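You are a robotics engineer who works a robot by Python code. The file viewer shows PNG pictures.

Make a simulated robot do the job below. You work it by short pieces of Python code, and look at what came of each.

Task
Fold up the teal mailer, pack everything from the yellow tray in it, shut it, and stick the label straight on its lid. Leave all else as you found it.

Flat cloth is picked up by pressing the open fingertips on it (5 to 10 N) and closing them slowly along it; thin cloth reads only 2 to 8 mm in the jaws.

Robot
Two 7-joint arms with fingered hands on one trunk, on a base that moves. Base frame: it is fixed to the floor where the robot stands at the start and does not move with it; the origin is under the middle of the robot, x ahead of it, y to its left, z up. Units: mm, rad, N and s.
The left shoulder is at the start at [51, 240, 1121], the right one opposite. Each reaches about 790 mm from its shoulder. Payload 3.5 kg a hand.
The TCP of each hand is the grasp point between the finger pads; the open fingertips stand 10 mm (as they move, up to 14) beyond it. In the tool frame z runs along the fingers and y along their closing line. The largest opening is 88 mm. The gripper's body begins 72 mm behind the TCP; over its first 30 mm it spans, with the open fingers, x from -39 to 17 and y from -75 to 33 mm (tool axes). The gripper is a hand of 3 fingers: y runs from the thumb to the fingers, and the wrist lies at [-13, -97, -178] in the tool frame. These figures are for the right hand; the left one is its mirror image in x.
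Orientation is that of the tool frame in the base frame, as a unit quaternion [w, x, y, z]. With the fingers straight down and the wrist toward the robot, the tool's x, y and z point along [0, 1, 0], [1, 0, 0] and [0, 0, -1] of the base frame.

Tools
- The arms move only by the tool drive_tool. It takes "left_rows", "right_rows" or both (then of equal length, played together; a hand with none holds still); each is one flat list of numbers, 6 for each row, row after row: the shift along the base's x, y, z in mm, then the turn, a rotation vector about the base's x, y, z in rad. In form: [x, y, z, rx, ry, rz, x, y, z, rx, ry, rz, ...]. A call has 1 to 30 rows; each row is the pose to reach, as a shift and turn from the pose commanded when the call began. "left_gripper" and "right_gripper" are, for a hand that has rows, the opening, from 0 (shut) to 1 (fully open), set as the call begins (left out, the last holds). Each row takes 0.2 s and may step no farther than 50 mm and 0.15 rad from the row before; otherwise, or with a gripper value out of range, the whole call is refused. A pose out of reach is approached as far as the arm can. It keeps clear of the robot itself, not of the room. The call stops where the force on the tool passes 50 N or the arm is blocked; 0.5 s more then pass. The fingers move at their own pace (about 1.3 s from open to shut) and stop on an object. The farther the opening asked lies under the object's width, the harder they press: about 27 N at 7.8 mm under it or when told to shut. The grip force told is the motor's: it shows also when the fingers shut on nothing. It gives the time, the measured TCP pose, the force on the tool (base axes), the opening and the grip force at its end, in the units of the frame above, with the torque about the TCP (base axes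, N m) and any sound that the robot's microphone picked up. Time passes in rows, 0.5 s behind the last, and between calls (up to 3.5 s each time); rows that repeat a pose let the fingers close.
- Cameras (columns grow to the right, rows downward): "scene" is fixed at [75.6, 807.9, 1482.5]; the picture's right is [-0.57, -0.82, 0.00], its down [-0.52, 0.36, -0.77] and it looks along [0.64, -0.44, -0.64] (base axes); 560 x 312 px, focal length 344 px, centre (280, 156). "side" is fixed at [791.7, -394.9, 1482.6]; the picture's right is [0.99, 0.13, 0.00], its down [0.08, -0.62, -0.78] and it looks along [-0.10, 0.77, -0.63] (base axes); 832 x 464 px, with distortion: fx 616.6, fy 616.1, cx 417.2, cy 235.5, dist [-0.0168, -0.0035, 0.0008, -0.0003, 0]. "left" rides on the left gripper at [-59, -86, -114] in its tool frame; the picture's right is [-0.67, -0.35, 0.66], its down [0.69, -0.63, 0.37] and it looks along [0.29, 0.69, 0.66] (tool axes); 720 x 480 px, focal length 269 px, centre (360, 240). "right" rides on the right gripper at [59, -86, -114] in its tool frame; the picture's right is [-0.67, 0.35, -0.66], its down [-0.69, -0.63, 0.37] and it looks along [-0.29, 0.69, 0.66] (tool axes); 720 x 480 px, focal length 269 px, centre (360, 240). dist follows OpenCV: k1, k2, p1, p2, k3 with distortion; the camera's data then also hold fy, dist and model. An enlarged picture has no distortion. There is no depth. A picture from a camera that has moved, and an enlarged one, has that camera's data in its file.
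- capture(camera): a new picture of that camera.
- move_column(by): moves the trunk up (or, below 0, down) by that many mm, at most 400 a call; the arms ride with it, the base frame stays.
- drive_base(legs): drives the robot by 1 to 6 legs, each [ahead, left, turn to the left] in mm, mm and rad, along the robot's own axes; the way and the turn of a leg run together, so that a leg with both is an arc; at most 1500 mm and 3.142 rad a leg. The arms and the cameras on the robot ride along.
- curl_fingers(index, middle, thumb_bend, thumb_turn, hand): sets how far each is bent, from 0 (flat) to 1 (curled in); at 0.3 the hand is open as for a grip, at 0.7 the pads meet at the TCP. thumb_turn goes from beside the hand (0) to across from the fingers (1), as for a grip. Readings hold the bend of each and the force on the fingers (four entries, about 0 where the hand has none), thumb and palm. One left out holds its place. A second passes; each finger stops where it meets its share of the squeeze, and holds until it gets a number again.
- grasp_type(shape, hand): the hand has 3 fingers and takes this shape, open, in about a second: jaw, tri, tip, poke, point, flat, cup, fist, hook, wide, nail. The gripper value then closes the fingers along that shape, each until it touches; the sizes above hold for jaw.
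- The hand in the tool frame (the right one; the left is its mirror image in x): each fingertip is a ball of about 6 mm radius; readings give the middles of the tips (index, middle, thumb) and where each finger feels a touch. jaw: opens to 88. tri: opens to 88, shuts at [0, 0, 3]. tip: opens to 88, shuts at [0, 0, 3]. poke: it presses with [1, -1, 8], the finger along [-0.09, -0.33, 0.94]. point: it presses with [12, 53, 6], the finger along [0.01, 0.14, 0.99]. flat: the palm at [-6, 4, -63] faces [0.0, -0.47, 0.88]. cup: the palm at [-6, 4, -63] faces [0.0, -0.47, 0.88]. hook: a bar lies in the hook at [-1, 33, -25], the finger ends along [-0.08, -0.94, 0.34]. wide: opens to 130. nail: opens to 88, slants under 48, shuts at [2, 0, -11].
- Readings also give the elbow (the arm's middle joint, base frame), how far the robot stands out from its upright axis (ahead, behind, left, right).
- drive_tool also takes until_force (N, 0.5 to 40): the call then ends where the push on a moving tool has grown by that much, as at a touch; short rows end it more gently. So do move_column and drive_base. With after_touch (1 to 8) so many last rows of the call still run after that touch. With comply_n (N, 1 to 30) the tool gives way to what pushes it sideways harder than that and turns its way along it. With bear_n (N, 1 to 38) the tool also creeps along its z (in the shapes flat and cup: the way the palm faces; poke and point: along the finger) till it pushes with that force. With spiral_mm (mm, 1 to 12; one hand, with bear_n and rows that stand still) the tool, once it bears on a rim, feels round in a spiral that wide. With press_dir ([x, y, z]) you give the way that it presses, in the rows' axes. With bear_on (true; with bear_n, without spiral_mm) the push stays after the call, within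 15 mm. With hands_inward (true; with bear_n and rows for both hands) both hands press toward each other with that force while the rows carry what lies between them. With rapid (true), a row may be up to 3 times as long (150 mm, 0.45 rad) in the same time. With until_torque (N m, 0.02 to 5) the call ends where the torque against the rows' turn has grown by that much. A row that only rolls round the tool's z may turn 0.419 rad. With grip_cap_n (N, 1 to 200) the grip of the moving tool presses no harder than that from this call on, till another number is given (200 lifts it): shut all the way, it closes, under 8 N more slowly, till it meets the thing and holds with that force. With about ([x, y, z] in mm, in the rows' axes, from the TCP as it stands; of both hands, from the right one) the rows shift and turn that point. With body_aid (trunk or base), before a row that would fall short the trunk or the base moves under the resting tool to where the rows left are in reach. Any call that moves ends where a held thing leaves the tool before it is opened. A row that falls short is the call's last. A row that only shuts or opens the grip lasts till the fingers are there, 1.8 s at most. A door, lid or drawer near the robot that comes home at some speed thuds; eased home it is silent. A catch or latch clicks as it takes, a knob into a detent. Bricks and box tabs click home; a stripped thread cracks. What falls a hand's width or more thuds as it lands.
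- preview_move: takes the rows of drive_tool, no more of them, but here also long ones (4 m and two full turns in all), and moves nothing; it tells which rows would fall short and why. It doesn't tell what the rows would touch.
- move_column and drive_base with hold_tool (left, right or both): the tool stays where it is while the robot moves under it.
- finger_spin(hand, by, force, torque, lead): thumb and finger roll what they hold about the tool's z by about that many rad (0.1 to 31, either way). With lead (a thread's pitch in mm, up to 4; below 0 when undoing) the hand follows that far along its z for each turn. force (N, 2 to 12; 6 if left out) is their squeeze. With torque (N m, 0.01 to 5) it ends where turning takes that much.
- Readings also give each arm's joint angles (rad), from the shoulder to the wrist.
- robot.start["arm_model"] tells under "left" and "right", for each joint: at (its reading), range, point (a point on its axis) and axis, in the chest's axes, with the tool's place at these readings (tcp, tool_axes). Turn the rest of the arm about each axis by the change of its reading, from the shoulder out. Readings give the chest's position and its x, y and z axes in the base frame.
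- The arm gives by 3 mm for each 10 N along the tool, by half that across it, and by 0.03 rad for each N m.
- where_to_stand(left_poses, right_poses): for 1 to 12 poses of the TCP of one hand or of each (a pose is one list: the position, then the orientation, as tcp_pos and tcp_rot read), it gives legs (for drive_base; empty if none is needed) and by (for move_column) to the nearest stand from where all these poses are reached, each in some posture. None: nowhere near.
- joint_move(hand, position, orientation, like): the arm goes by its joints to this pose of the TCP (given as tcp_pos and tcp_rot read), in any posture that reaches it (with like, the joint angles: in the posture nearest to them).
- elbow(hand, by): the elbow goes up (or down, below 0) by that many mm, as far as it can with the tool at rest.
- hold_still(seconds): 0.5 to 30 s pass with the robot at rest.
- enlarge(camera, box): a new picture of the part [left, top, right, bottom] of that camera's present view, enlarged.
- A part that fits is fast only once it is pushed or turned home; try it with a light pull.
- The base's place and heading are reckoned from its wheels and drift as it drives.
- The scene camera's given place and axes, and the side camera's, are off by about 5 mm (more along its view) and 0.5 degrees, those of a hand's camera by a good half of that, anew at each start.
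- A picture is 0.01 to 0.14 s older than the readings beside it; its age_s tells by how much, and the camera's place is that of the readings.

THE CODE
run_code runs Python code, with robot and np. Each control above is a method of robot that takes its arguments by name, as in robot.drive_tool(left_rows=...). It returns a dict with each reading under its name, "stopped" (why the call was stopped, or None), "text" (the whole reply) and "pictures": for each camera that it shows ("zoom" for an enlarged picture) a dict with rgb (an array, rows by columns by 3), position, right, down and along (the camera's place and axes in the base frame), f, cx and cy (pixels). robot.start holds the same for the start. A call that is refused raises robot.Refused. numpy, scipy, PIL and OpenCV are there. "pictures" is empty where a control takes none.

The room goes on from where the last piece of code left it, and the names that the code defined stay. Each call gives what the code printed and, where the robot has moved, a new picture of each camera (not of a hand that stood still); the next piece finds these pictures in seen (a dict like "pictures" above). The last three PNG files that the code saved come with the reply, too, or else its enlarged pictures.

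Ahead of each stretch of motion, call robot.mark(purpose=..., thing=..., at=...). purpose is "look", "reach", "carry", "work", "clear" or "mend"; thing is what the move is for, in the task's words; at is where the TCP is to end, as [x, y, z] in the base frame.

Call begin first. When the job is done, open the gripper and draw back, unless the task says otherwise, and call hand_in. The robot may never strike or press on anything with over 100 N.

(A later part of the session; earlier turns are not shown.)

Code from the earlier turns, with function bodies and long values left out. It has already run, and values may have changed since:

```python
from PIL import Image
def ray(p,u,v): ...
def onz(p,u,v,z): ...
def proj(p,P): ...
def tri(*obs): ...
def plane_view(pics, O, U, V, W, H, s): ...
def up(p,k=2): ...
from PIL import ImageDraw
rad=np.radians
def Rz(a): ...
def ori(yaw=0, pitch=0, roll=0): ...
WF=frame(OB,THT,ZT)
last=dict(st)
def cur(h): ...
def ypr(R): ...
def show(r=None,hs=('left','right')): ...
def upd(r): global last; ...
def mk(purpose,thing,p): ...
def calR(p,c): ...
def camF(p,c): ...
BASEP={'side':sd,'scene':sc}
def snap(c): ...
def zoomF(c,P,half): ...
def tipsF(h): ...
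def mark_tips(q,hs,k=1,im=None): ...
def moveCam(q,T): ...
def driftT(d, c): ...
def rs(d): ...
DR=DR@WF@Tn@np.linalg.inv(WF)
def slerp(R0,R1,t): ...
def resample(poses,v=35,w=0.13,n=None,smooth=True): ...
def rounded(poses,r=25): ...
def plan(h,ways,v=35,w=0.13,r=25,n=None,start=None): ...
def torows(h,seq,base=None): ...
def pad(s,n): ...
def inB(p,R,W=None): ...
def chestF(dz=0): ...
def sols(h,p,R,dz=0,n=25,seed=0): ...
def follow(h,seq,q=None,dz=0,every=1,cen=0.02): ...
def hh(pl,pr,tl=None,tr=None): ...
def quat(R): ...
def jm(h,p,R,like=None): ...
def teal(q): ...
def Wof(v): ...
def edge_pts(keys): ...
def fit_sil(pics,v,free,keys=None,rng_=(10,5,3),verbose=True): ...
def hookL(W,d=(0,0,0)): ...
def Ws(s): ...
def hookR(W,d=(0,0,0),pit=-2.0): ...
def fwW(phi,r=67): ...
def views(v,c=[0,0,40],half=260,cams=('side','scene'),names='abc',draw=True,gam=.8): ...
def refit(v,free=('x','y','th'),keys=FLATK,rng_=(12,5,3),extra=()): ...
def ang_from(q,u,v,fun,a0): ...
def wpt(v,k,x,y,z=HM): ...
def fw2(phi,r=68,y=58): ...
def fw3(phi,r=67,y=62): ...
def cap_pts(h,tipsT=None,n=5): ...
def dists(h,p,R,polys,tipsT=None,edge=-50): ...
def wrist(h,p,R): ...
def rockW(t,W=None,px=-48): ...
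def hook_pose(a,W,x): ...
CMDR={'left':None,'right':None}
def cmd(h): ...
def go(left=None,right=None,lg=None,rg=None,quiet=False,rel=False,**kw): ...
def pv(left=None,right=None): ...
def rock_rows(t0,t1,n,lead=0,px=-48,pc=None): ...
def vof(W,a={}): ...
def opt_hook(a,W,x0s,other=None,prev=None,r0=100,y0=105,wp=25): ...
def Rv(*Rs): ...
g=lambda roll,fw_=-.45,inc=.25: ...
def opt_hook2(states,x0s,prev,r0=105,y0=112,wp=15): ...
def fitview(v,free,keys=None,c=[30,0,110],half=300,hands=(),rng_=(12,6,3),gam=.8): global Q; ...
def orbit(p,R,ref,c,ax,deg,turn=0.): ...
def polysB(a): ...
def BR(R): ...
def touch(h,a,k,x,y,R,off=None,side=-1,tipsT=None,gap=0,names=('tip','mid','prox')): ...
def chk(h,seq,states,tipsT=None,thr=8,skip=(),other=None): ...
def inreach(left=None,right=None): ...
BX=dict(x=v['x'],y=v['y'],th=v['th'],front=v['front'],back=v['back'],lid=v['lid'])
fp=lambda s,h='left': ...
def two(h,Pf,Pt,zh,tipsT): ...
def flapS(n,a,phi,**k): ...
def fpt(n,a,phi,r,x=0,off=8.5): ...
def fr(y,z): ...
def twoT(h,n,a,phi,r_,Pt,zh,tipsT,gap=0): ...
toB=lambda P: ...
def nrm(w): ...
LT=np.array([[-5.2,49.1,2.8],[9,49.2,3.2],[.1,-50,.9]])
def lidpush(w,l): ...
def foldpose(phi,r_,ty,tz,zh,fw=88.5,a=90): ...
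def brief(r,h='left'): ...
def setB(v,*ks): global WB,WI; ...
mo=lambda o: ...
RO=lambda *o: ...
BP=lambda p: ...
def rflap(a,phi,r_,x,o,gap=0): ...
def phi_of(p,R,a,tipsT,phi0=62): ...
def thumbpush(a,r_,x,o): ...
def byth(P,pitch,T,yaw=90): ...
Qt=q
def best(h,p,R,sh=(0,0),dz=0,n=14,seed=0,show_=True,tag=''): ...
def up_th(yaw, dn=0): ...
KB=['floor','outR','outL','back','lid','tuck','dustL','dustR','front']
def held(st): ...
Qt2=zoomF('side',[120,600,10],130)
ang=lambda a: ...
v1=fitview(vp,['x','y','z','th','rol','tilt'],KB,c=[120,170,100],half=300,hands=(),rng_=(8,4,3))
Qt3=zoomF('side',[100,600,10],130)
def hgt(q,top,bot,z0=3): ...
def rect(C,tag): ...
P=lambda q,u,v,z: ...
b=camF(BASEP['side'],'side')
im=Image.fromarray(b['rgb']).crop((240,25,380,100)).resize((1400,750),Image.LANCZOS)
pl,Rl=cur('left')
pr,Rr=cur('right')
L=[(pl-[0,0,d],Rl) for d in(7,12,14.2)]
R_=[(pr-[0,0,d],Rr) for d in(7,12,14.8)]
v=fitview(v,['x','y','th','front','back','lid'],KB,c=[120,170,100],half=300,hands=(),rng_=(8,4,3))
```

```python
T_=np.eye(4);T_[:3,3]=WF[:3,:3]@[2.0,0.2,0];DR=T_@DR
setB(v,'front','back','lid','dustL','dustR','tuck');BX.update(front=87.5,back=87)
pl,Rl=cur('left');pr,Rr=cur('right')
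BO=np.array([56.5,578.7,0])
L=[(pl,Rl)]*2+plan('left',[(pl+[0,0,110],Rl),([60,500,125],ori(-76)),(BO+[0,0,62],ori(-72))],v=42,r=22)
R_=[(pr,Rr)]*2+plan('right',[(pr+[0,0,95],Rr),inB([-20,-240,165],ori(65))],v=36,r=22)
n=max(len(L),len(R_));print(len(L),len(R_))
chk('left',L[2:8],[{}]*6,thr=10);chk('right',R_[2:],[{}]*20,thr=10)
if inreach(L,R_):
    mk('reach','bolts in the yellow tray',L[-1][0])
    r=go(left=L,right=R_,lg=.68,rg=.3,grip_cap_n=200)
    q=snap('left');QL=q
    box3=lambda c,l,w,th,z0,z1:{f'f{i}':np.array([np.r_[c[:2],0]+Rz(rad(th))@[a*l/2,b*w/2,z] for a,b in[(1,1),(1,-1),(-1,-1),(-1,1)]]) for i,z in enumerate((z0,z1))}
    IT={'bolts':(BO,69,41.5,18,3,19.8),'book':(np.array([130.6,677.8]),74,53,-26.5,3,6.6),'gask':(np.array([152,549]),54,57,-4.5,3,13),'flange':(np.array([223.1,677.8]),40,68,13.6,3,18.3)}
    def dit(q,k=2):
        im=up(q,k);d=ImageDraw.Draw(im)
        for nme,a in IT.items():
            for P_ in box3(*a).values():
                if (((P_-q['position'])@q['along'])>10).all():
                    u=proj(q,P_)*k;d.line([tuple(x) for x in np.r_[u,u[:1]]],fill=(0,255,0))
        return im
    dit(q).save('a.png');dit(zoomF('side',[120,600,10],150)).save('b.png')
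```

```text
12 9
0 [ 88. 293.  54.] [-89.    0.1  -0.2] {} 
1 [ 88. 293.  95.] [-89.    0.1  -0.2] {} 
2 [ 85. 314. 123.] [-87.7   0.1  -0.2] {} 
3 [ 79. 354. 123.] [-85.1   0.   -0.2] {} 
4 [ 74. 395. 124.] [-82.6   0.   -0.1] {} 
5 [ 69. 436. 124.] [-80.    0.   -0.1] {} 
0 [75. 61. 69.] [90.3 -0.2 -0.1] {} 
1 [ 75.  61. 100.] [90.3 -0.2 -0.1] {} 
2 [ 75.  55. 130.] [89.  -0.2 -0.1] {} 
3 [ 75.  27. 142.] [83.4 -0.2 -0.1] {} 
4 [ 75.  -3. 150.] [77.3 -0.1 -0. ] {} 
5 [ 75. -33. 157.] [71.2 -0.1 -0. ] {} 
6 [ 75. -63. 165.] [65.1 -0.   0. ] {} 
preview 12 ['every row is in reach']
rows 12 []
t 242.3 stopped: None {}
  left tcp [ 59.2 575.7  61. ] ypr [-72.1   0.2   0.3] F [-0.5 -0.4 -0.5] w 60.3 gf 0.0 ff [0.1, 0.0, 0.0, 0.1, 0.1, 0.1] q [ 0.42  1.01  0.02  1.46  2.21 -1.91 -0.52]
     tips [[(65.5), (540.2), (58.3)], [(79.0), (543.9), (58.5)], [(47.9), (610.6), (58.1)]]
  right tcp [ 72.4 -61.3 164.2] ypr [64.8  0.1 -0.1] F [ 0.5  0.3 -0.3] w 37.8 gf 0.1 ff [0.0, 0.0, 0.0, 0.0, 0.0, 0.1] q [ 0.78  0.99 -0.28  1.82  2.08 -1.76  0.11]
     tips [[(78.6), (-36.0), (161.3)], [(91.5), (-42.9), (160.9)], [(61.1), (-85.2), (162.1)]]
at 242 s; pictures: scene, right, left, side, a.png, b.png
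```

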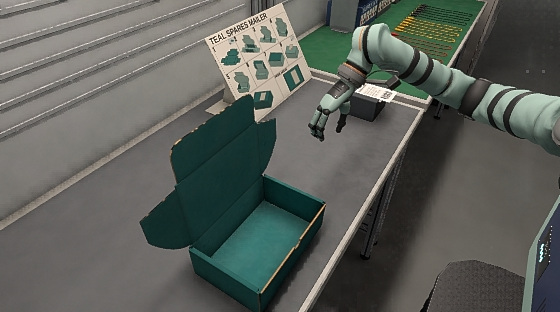

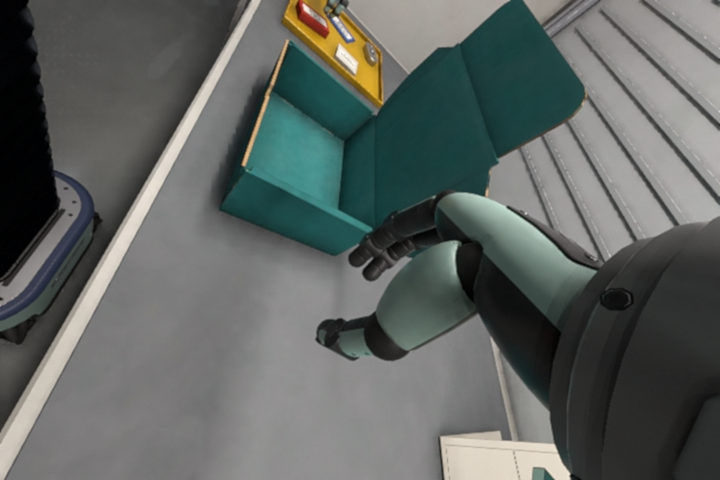

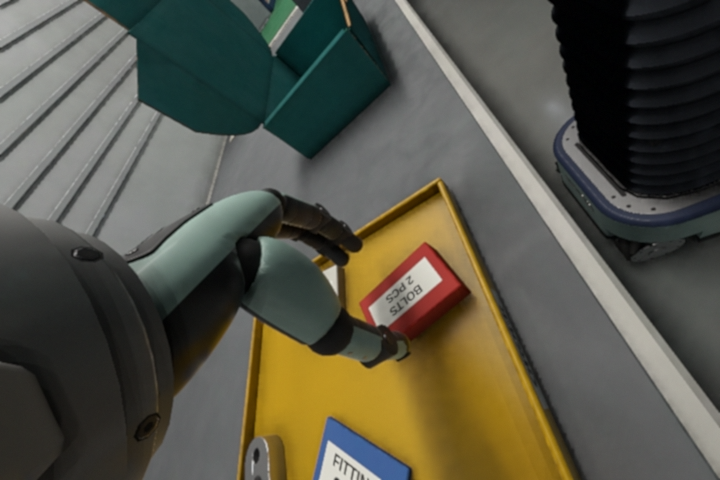

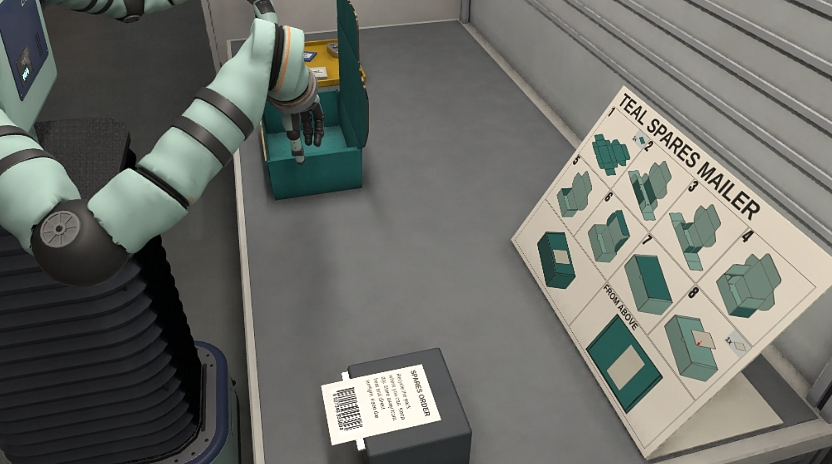

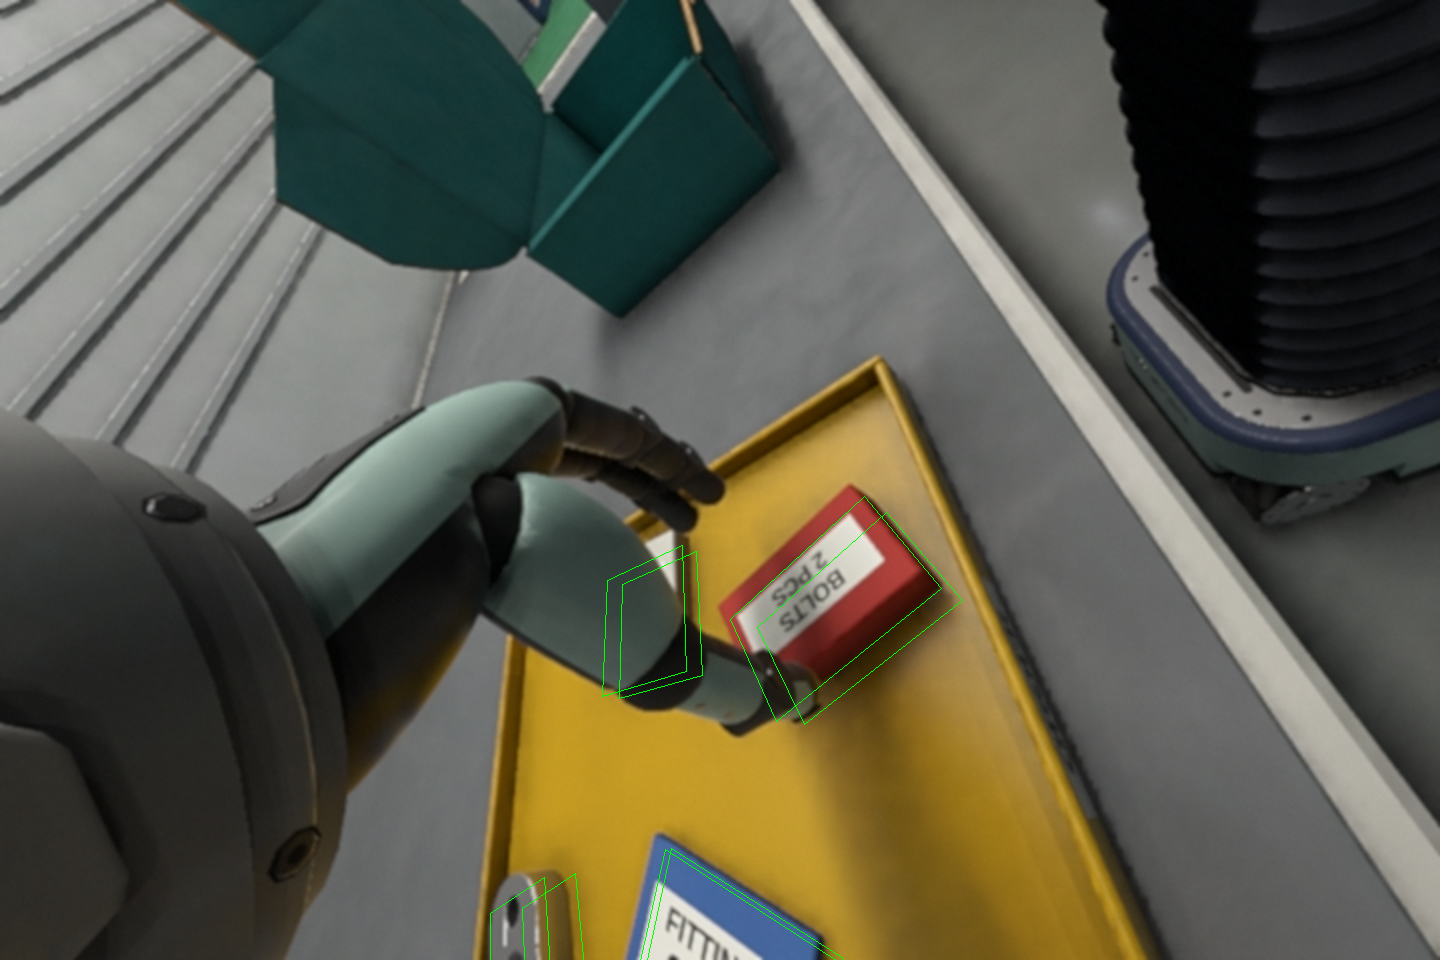

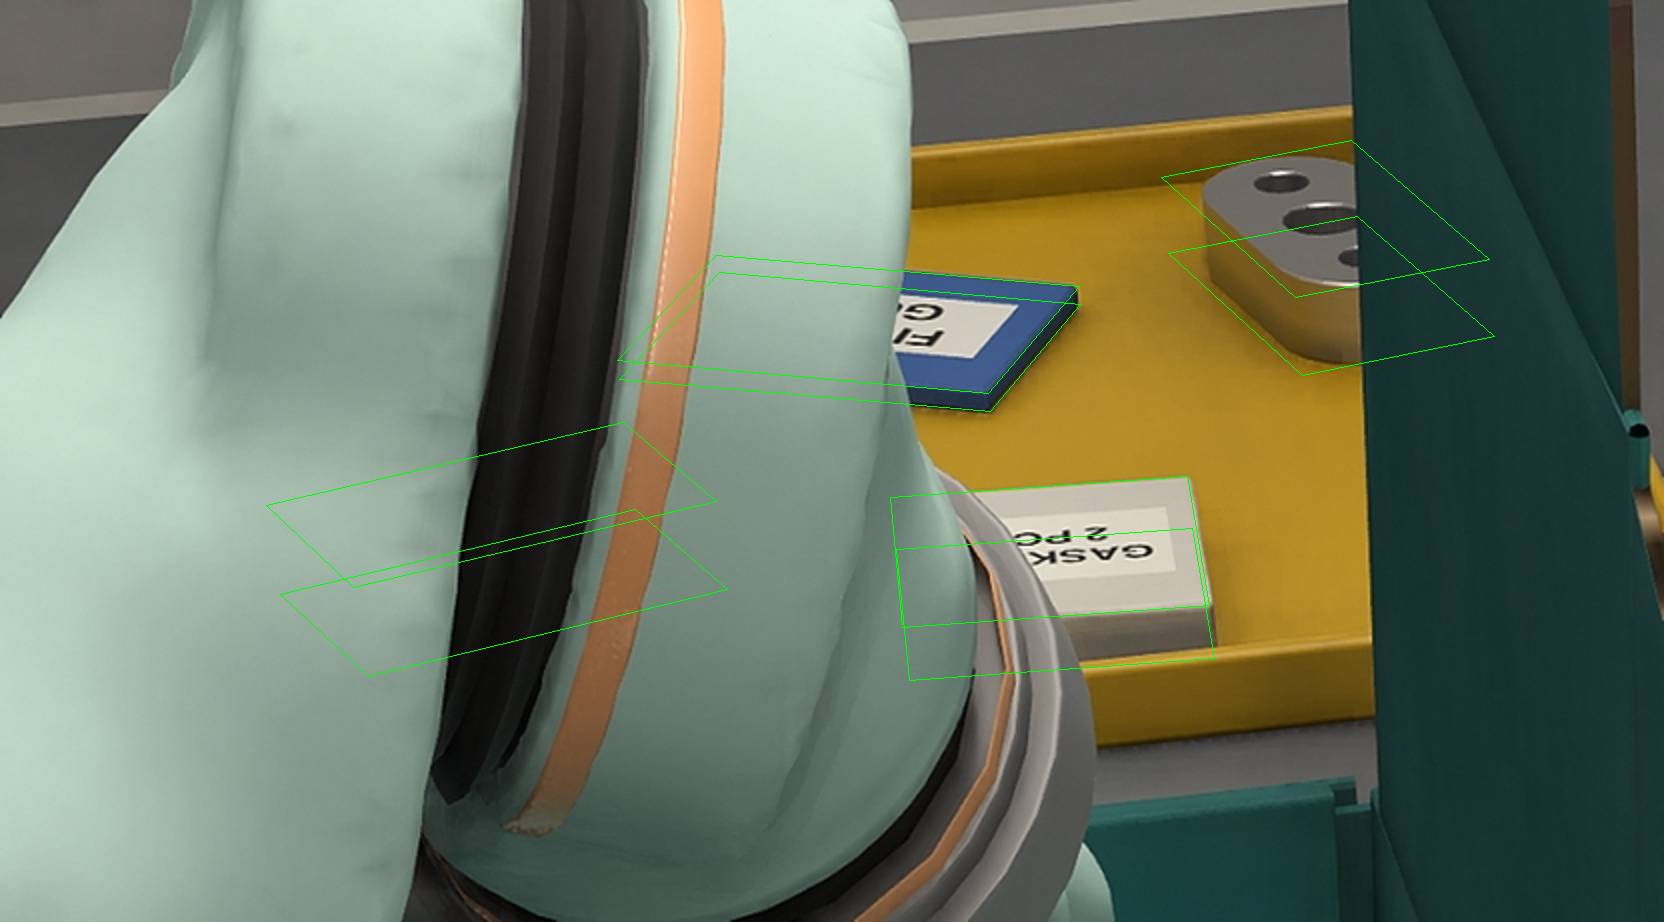

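```python
for tag,a,b in[('bolt FR',(Qt3,444,571),(852,486)),('bolt BR',(Qt2,712,497),(720,607)),('bolt FL',(Qt3,349,489),(925,574)),('book',(Qt3,1106,371),(660,834)),('book2',(Qt2,609,349),(822,936)),('tray',(Qt3,312,748),(879,357)),('fl hole',(Qt2,1390,239),(514,908))]:
    X,e=tri((a[0],a[1]/2,a[2]/2),(QL,b[0]/2,b[1]/2));print(tag,X.round(1),e)
q=zoomF('left',BO+[0,0,10],70);dit(q).save('a.png');QL2=q
v=fit_sil([QL],BX,['x','y','th'],KB,(5,3))
```

```text
bolt FR [ 31.3 543.8  22.4] [1.0, 1.0]
bolt BR [ 96.5 564.6  22.5] [1.1, 1.1]
bolt FL [ 18.2 582.8  22. ] [1.3, 1.3]
book [151.7 632.4   8.7] [0.2, 0.2]
book2 [ 86.3 664.5   9.6] [0.7, 0.7]
tray [  6.3 493.   16.3] [1.6, 1.6]
fl hole [226.8 648.5  21.9] [0.0, 0.0]
{'x': 97.5, 'y': 176.54, 'th': 0.06} med 0.67 {'floor': 49, 'outR': 20, 'outL': 41, 'back': 12, 'lid': 3, 'tuck': 4, 'dustL': 32, 'dustR': 11, 'front': 34}
at 242 s; pictures: a.png
```

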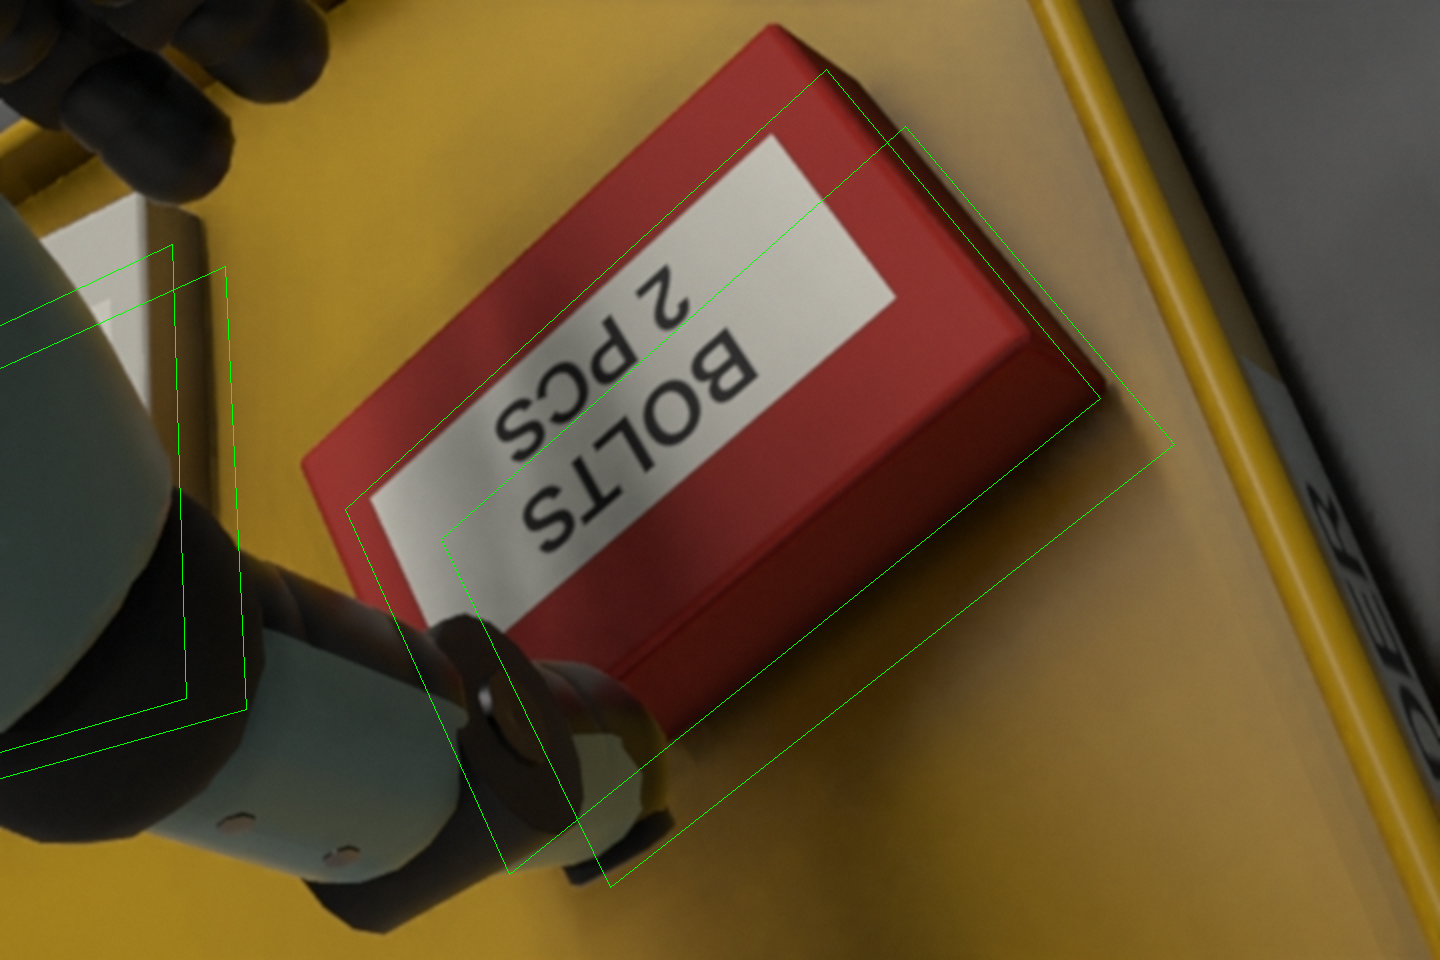

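```python
IT={'bolts':(np.array([58.5,573.3]),69,41.5,18,5.3,22.3),'book':(np.array([131,672.3]),74,53,-26.5,5.3,9),'gask':(np.array([153,543.5]),54,57,-4.5,5.3,15.3),'flange':(np.array([224.5,671]),40,68,13.6,5.3,20.8)}
g=(np.r_[IT['bolts'][0],17],ori(-72))
mk('reach','bolts in the yellow tray',g[0])
r=go(left=plan('left',[g],n=3),quiet=True)
r=upd(robot.drive_tool(left_rows=[0]*6*2,left_gripper=0,grip_cap_n=12));show(r,('left',));brief(r)
T41=np.array([[-5,33,2.6],[9,33.5,3],[0,-34,2]])
pl_=inB([12,-4,15.3],ori(-90));chk('left',[pl_,(pl_[0]+[0,0,50],pl_[1])],[{}]*2,T41,thr=25)
if 36<last['left_gripper_width']<46:
    p0,R0=cur('left');hv=(pl_[0]+[0,0,35],pl_[1])
    L=plan('left',[(p0+[0,0,108],R0),(pl_[0]+[0,0,110],pl_[1]),hv],v=42,r=35)
    chk('left',L[5:],[{}]*30,T41,thr=25)
    if inreach(L):
        mk('carry','bolts into the teal mailer',pl_[0]);r=go(left=L)
        q=zoomF('scene',BP([0,0,40]),170);up(q,3).save('a.png')
```

```text
rows 3 []
t 245.1 stopped: None {}
  left tcp [ 60.  571.6  14.9] ypr [-72.1   0.2   0.2] F [ 0.2 -0.1  0.4] w 35.4 gf 12.0 ff [8.3, 4.1, 0.0, 0.0, 12.3, 0.0] q [ 0.39  0.92  0.03  1.42  2.1  -1.88 -0.61]
     tips [[(62.0), (548.8), (12.3)], [(75.5), (553.6), (12.4)], [(51.6), (596.9), (11.6)]]
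['left_mean force: [-0.13, -0.18, 0.01]', 'left_ft_torque: [0.03, 0.05, -0.05]', 'left_bend: [0.56, 0.55, 0.54, 1.0]', 'left_fingertips: [[-5.1, 22.3, 2.6], [9.3, 21.9, 2.6], [-0.2, -26.6, 3.2]]', 'left_touch: [[-5.5, 19.2, 3.2], [9.1, 18.3, 2.9], [-0.6, -23.1, 3.6]]']
0 [107. 173.  15.] [-89.9  -0.    0. ] {'floor:tip1': 3.3, 'floor:ttip': 3.3, 'floor:tip0': 3.7, 'table:tip1': 6.1, 'table:ttip': 6.1} 
1 [107. 173.  65.] [-89.9  -0.    0. ] {'tuck:wrist': 9.2, 'lid:wrist': 9.3, 'dustL:wrist': 14.1, 'lid:flange': 23.0}
at 245 s; pictures: scene, left, side
```

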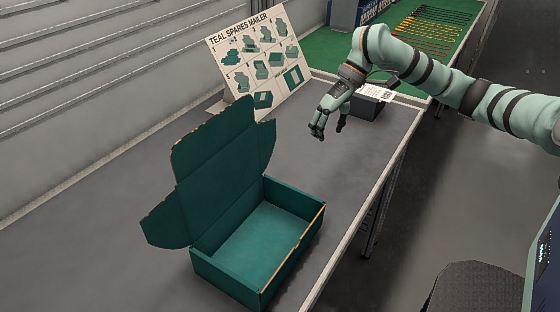

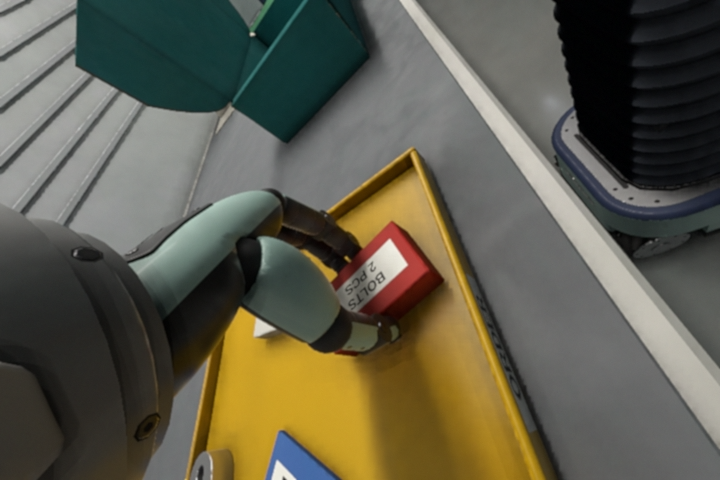

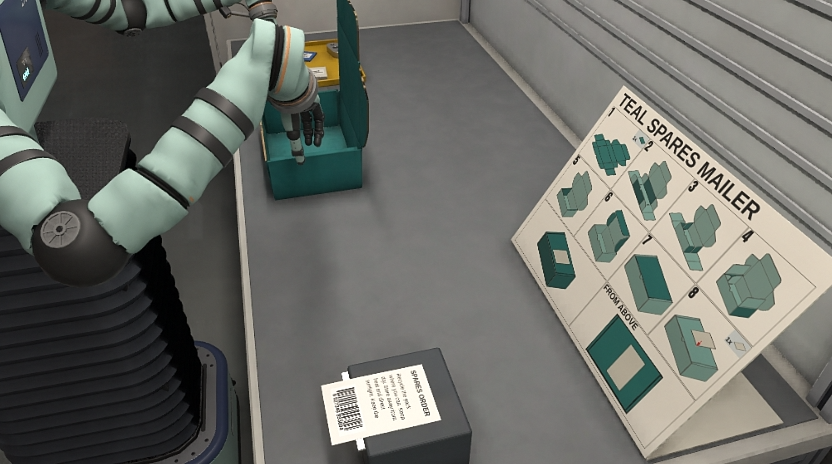

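```python
print((cmd('left')[0]-cur('left')[0]).round(1))
pl_=inB([0,-6,13.0],ori(-90));p0,R0=cur('left');hv=(pl_[0]+[0,0,14],pl_[1])
L=plan('left',[(p0+[0,0,110],R0),(pl_[0]+[-4,0,112],pl_[1]),hv],v=42,r=35)
chk('left',L[5:],[{}]*30,T41,thr=20)
if inreach(L):
    mk('carry','bolts into the teal mailer',pl_[0]);r=go(left=L)
    q=zoomF('scene',BP([0,0,40]),170);up(q,3).save('a.png');print((cmd('left')[0]-cur('left')[0]).round(1),toB(cur('left')[0]))
```

```text
[-1.4  1.6  2.4]
0 [ 72. 419. 125.] [-78.9   0.1   0.1] {} 
1 [ 75. 377. 125.] [-80.7   0.1   0.1] {} 
2 [ 78. 336. 125.] [-82.6   0.1   0.1] {} 
3 [ 81. 294. 125.] [-84.4   0.1   0.1] {} 
4 [ 84. 253. 125.] [-86.3   0.    0. ] {} 
5 [ 88. 211. 125.] [-88.1   0.    0. ] {} 
6 [ 91. 175. 110.] [-89.7   0.    0. ] {} 
7 [ 93. 171.  69.] [-89.9  -0.    0. ] {} 
8 [ 95. 171.  27.] [-89.9  -0.    0. ] {'floor:ttip': 15.0, 'floor:tip1': 15.0, 'floor:tip0': 15.4, 'table:ttip': 17.8, 'table:tip1': 17.8} 
preview 14 ['every row is in reach']
rows 14 ['left_touch: [[-4.6, 17.9, 3.0], [8.9, 17.6, 3.2], [0.1, -24.1, 2.8]]']
t 249.0 stopped: None {}
  left tcp [ 94.7 171.1  27.1] ypr [-90.1   0.1   0.1] F [ 0.6 -0.5 -0.5] w 35.0 gf 12.7 ff [8.0, 4.1, 0.0, 0.0, 12.0, 0.0] q [ 0.91  0.33 -0.56  1.39  1.68 -1.68 -0.26]
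     tips [[(90.3), (148.1), (23.9)], [(104.0), (149.2), (24.5)], [(94.9), (198.7), (24.6)]]
  right tcp [ 73.2 -63.6 163. ] ypr [64.8  0.2  0. ] F [ 0.7 -0.1 -0.2] w 37.8 gf 0.1 ff [0.0, 0.0, 0.0, 0.0, 0.0, 0.0] q [ 0.77  0.99 -0.28  1.83  2.08 -1.76  0.11]
     tips [[(79.3), (-38.3), (160.2)], [(92.3), (-45.2), (159.8)], [(61.9), (-87.4), (160.9)]]
[0.1 0.1 0.1] [ 0.  -5.9 27.1]
at 249 s; pictures: scene, left, side, a.png
```

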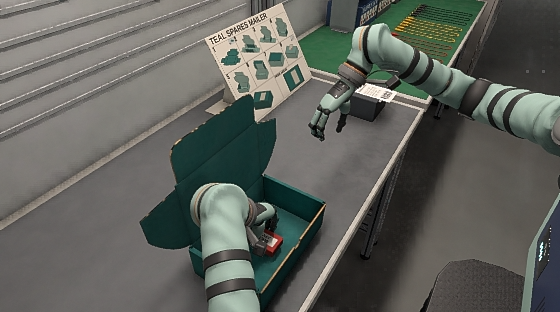

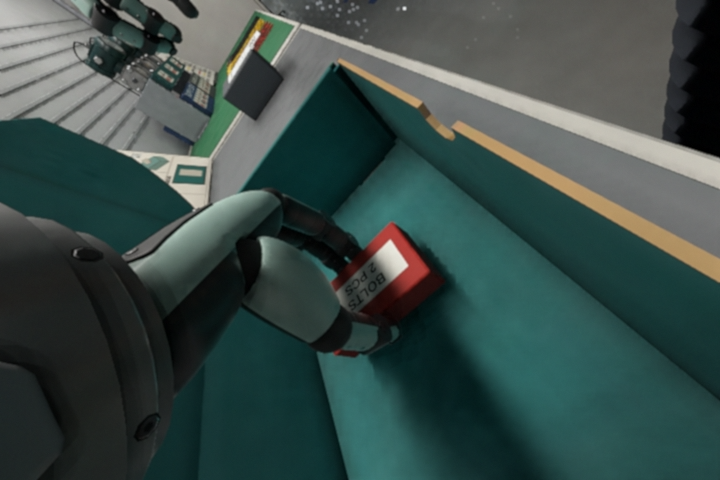

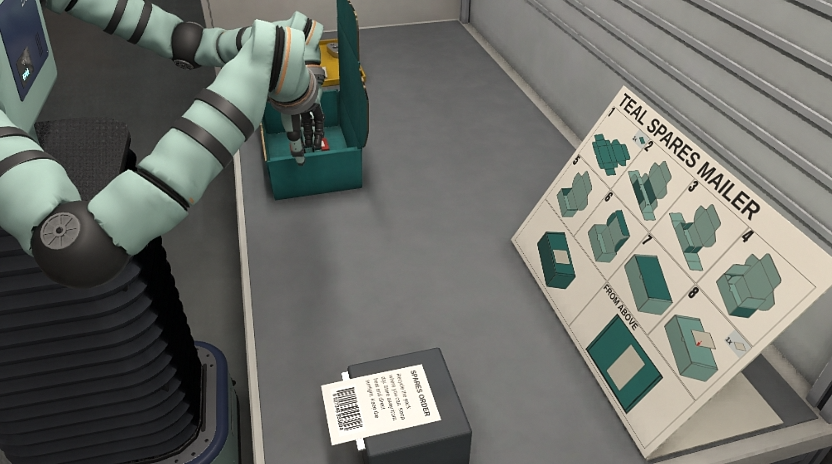

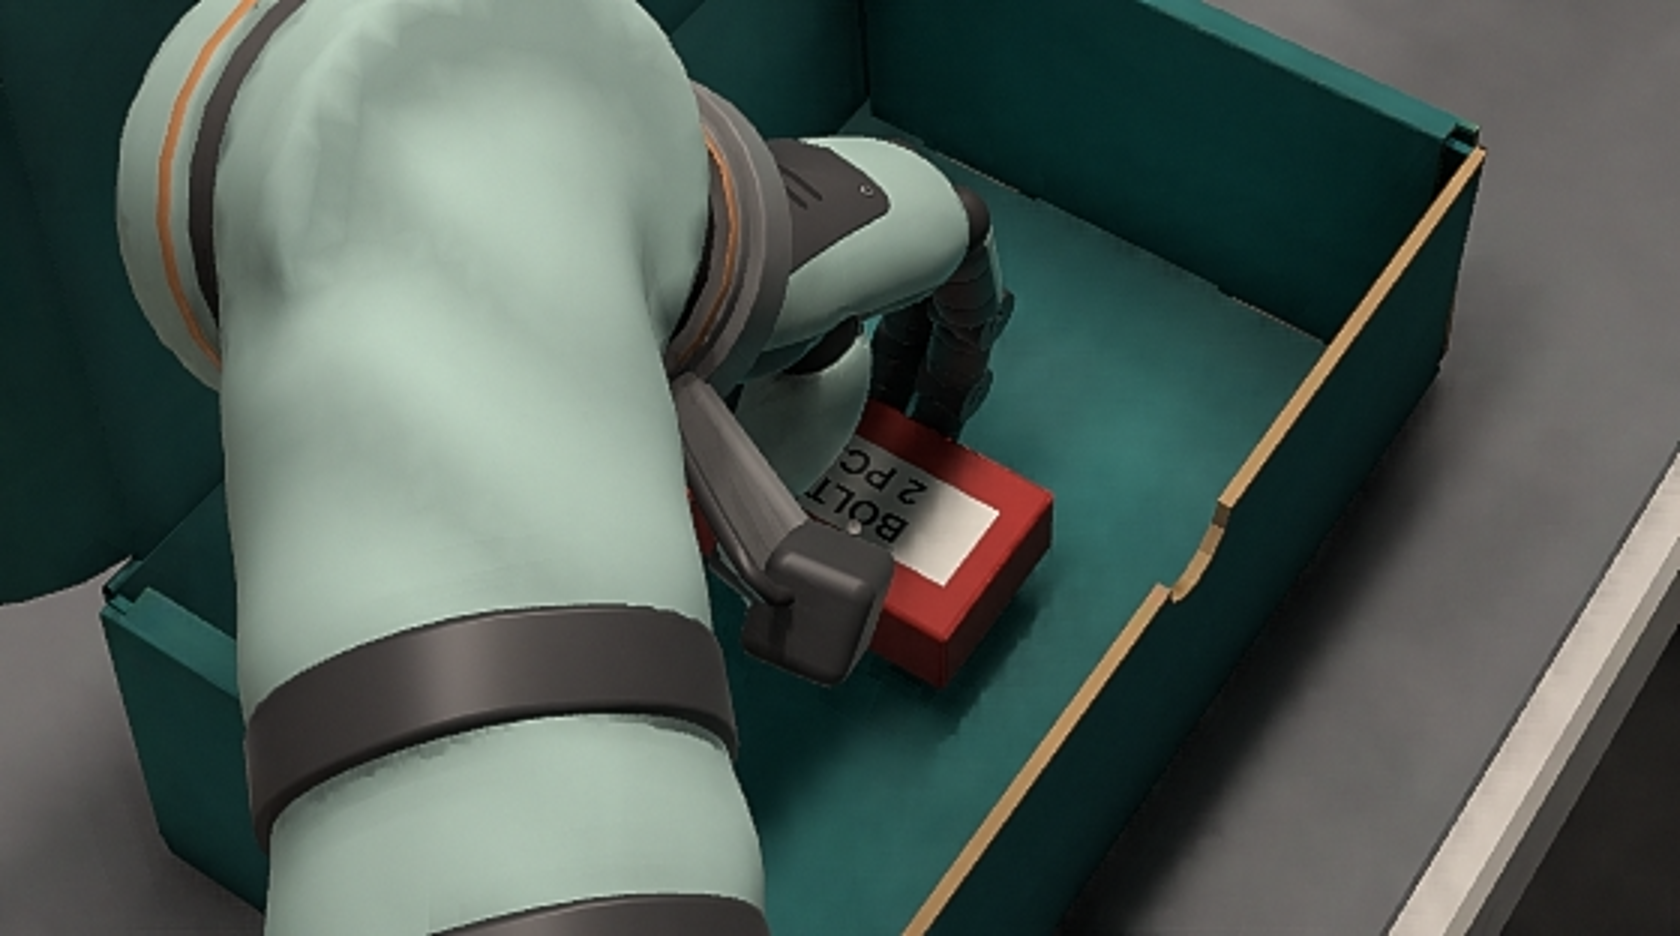

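```python
p0,R0=cur('left')
r=go(left=[(p0-[0,0,d],R0) for d in(9,14.8)],quiet=True);show(r,('left',))
p0,R0=cur('left');GA=np.r_[IT['gask'][0],0]
L=[(p0,R0)]*2+plan('left',[(p0+[0,0,108],R0),([100,400,122],ori(-35)),(GA+[-8,-15,100],ori(-8)),(GA+[0,0,55],ori(-4.5))],v=44,w=.14,r=35)
chk('left',L[2:],[{}]*30,LT,thr=20)
if inreach(L):
    mk('reach','gaskets in the yellow tray',L[-1][0]);r=go(left=L,lg=.8)
    q=zoomF('left',GA+[30,50,10],130);dit(q).save('a.png');QL2=q;print((cmd('left')[0]-cur('left')[0]).round(1))
```

```text
rows 2 ['left_touch: [[-4.3, 18.1, 2.9], [8.9, 18.1, 3.2], [0.2, -23.5, 3.0]]']
t 249.8 stopped: None {}
  left tcp [ 96.3 172.   14.3] ypr [-90.1   0.1   0.1] F [ 0.5 -1.   2.5] w 35.1 gf 11.8 ff [8.6, 4.5, 0.0, 0.0, 12.3, 0.0] q [ 0.89  0.32 -0.56  1.37  1.66 -1.66 -0.3 ]
     tips [[(91.8), (149.0), (11.1)], [(105.5), (150.1), (11.7)], [(96.4), (199.6), (11.8)]]
0 [ 96. 172.  56.] [-90.1   0.1   0.1] {'lid:wrist': 19.2, 'tuck:wrist': 19.4} 
1 [ 96. 173.  97.] [-89.8   0.1   0.1] {} 
2 [ 97. 198. 121.] [-83.7   0.1   0.1] {} 
3 [ 97. 230. 122.] [-76.1   0.1   0.1] {} 
4 [ 98. 261. 122.] [-68.5   0.1   0. ] {} 
5 [ 98. 292. 122.] [-61.    0.1   0. ] {} 
6 [ 99. 324. 122.] [-53.4   0.1   0. ] {} 
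7 [ 99. 355. 122.] [-45.8   0.    0. ] {} 
8 [101. 387. 121.] [-38.3   0.    0. ] {} 
9 [108. 421. 118.] [-30.7   0.    0. ] {} 
10 [120. 457. 112.] [-23.1  -0.    0. ] {} 
11 [132. 493. 106.] [-15.5  -0.    0. ] {} 
12 [145. 527.  92.] [-8.2 -0.   0. ] {} 
13 [153. 544.  55.] [-4.5 -0.   0. ] {} 
preview 16 ['every row is in reach']
rows 16 []
t 254.2 stopped: None {}
  left tcp [153.8 541.4  54.1] ypr [-4.7 -0.   0.3] F [-0.6 -0.6  0.2] w 71.4 gf 0.1 ff [0.1, 0.0, 0.0, 0.0, 0.1, 0.1] q [ 0.52  0.91 -0.17  1.64  1.24 -1.48  0.69]
     tips [[(194.0), (533.0), (50.6)], [(195.5), (546.2), (51.6)], [(112.1), (544.4), (51.4)]]
  right tcp [ 72.5 -63.1 164. ] ypr [64.8  0.1  0. ] F [-0.4 -0.3 -0.9] w 37.8 gf 0.0 ff [0.1, 0.1, 0.1, 0.0, 0.1, 0.1] q [ 0.78  0.99 -0.28  1.82  2.08 -1.76  0.11]
     tips [[(78.7), (-37.8), (161.1)], [(91.6), (-44.7), (160.7)], [(61.2), (-87.0), (161.9)]]
[-0.8  2.   1.3]
at 254 s; pictures: scene, left, side, a.png
```

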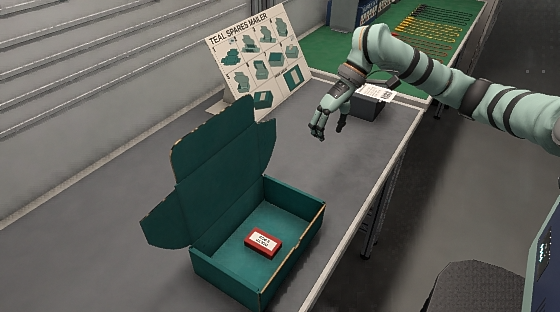

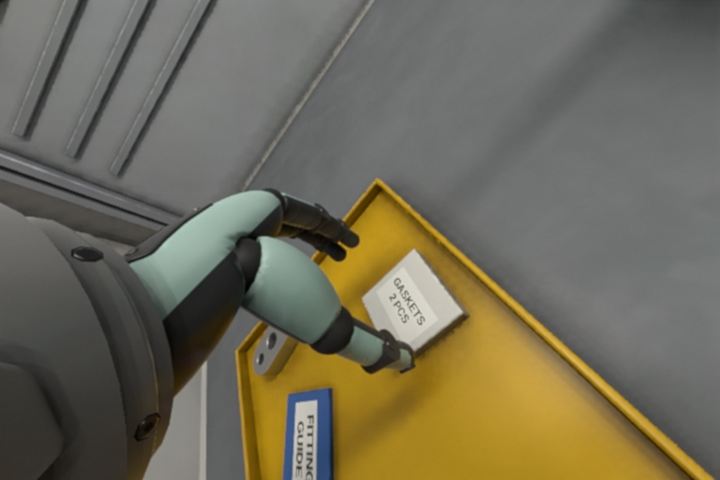

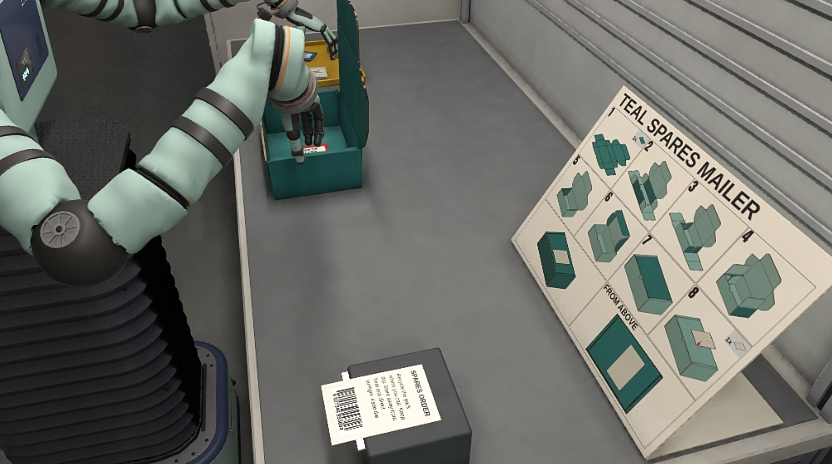

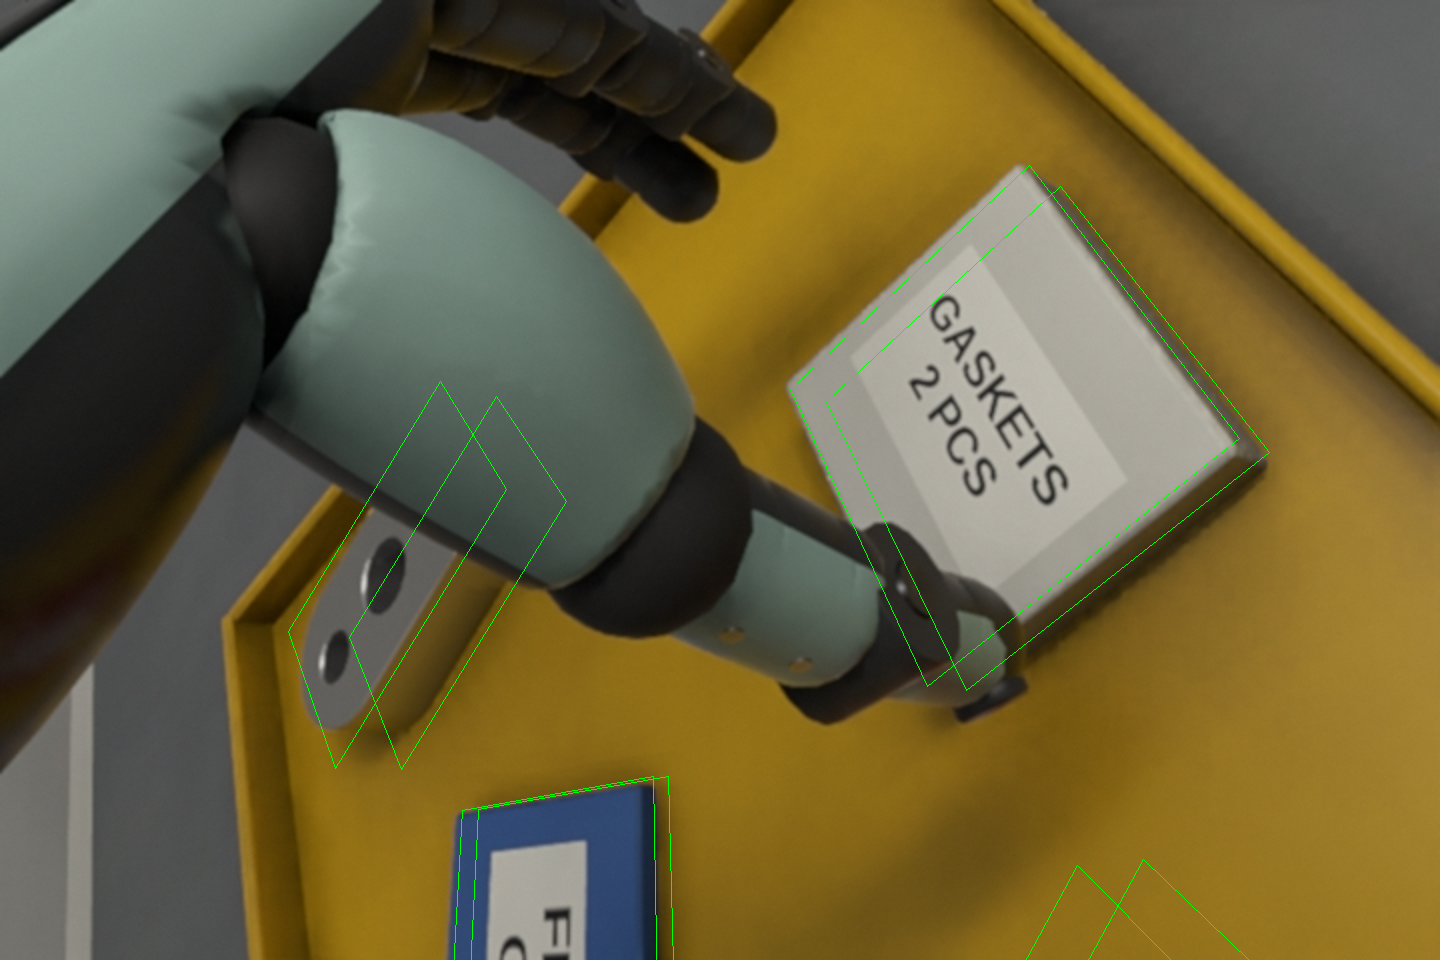

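```python
g=(GA+[0,0,14],ori(-4.5))
mk('reach','gaskets in the yellow tray',g[0])
r=go(left=plan('left',[g],n=3),quiet=True,rel=True);CMDR['left']=g[1]
r=upd(robot.drive_tool(left_rows=[0]*6*2,left_gripper=0,grip_cap_n=10));show(r,('left',));brief(r)
zg=cur('left')[0][2]-5.3
pl_=inB([8,62,2.8+zg+.4],ori(0))
if 46<last['left_gripper_width']<60:
    p0,R0=cur('left');hv=(pl_[0]+[0,0,14],pl_[1])
    L=plan('left',[(p0+[-10,-10,70],R0),([104,420,122],ori(-2)),(pl_[0]+[-4,0,112],pl_[1]),hv],v=42,r=35)
    chk('left',L[3:],[{}]*30,LT,thr=20)
    if inreach(L):
        mk('carry','gaskets into the teal mailer',pl_[0]);r=go(left=L)
        q=zoomF('scene',BP([0,0,40]),170);up(q,3).save('a.png');print((cmd('left')[0]-cur('left')[0]).round(1),toB(cur('left')[0]))
```

```text
rows 3 ['left_touch: [-, [8.8, 42.1, 9.3], -]']
t 256.2 stopped: None {}
  left tcp [154.6 545.8  14.8] ypr [-4.2  0.3 -0.2] F [ 1.  -0.4  4.1] w 55.4 gf 0.0 ff [1.0, 4.4, 0.1, 0.0, 1.1, 0.0] q [ 0.47  0.86 -0.18  1.59  1.16 -1.36  0.62]
     tips [[(184.4), (538.4), (11.5)], [(189.1), (553.8), (11.1)], [(118.6), (548.8), (11.7)]]
['left_mean force: [0.32, 0.27, 3.6]', 'left_ft_torque: [0.09, -0.19, 0.02]', 'left_bend: [0.48, 0.45, 0.44, 0.99]', 'left_fingertips: [[-5.2, 30.2, 3.4], [10.5, 33.8, 3.8], [0.4, -36.1, 2.9]]', 'left_touch: [[-5.1, 25.9, 3.0], [8.3, 34.0, 10.2], [0.2, -29.9, 2.7]]']
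0 [113. 444. 114.] [-2.5  0.1 -0. ] {} 
1 [104. 404. 121.] [-1.8  0.  -0. ] {} 
2 [102. 363. 123.] [-1.3 -0.   0. ] {} 
3 [101. 321. 123.] [-0.9 -0.   0. ] {} 
4 [100. 279. 124.] [-0.4 -0.   0. ] {'lid:mid1': 14.3, 'dustL:mid1': 14.3, 'lid:tip1': 15.3, 'dustL:tip1': 15.3, 'lid:prox1': 16.2} 
5 [ 99. 243. 109.] [ 0. -0.  0.] {'lid:mid1': 14.2, 'lid:tip1': 15.2, 'lid:prox1': 15.9} 
6 [101. 239.  68.] [ 0.1 -0.   0. ] {'back:mid1': 11.0, 'lid:mid1': 11.0, 'back:tip1': 12.0, 'lid:tip1': 12.0, 'lid:prox1': 12.8} 
7 [103. 239.  27.] [ 0.1 -0.   0. ] {'back:mid1': 7.2, 'back:tip1': 8.2, 'back:prox1': 9.2, 'back:tip0': 13.4, 'floor:tip1': 14.5} 
preview 11 ['every row is in reach']
rows 11 []
t 259.6 stopped: None {}
  left tcp [103.  238.5  27. ] ypr [0.2 0.3 0. ] F [0.7 0.  0.6] w 7.5 gf 0.1 ff [0.0, 0.0, 0.1, 0.0, 0.1, 0.0] q [ 0.84  0.49 -0.81  1.84  0.94 -1.93  1.7 ]
     tips [[(104.8), (233.1), (24.2)], [(107.8), (247.4), (23.5)], [(84.6), (237.9), (24.1)]]
  right tcp [ 72.9 -63.7 163.3] ypr [64.8  0.2  0. ] F [ 0.1 -0.5  0.3] w 37.8 gf 0.0 ff [0.0, 0.0, 0.0, 0.2, 0.0, 0.0] q [ 0.78  0.99 -0.28  1.82  2.08 -1.76  0.11]
     tips [[(79.1), (-38.4), (160.5)], [(92.0), (-45.3), (160.1)], [(61.6), (-87.6), (161.2)]]
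[ 0.4  0.9 -0.1] [ 8.4 61.5 27. ]
at 260 s; pictures: scene, left, side, a.png
```

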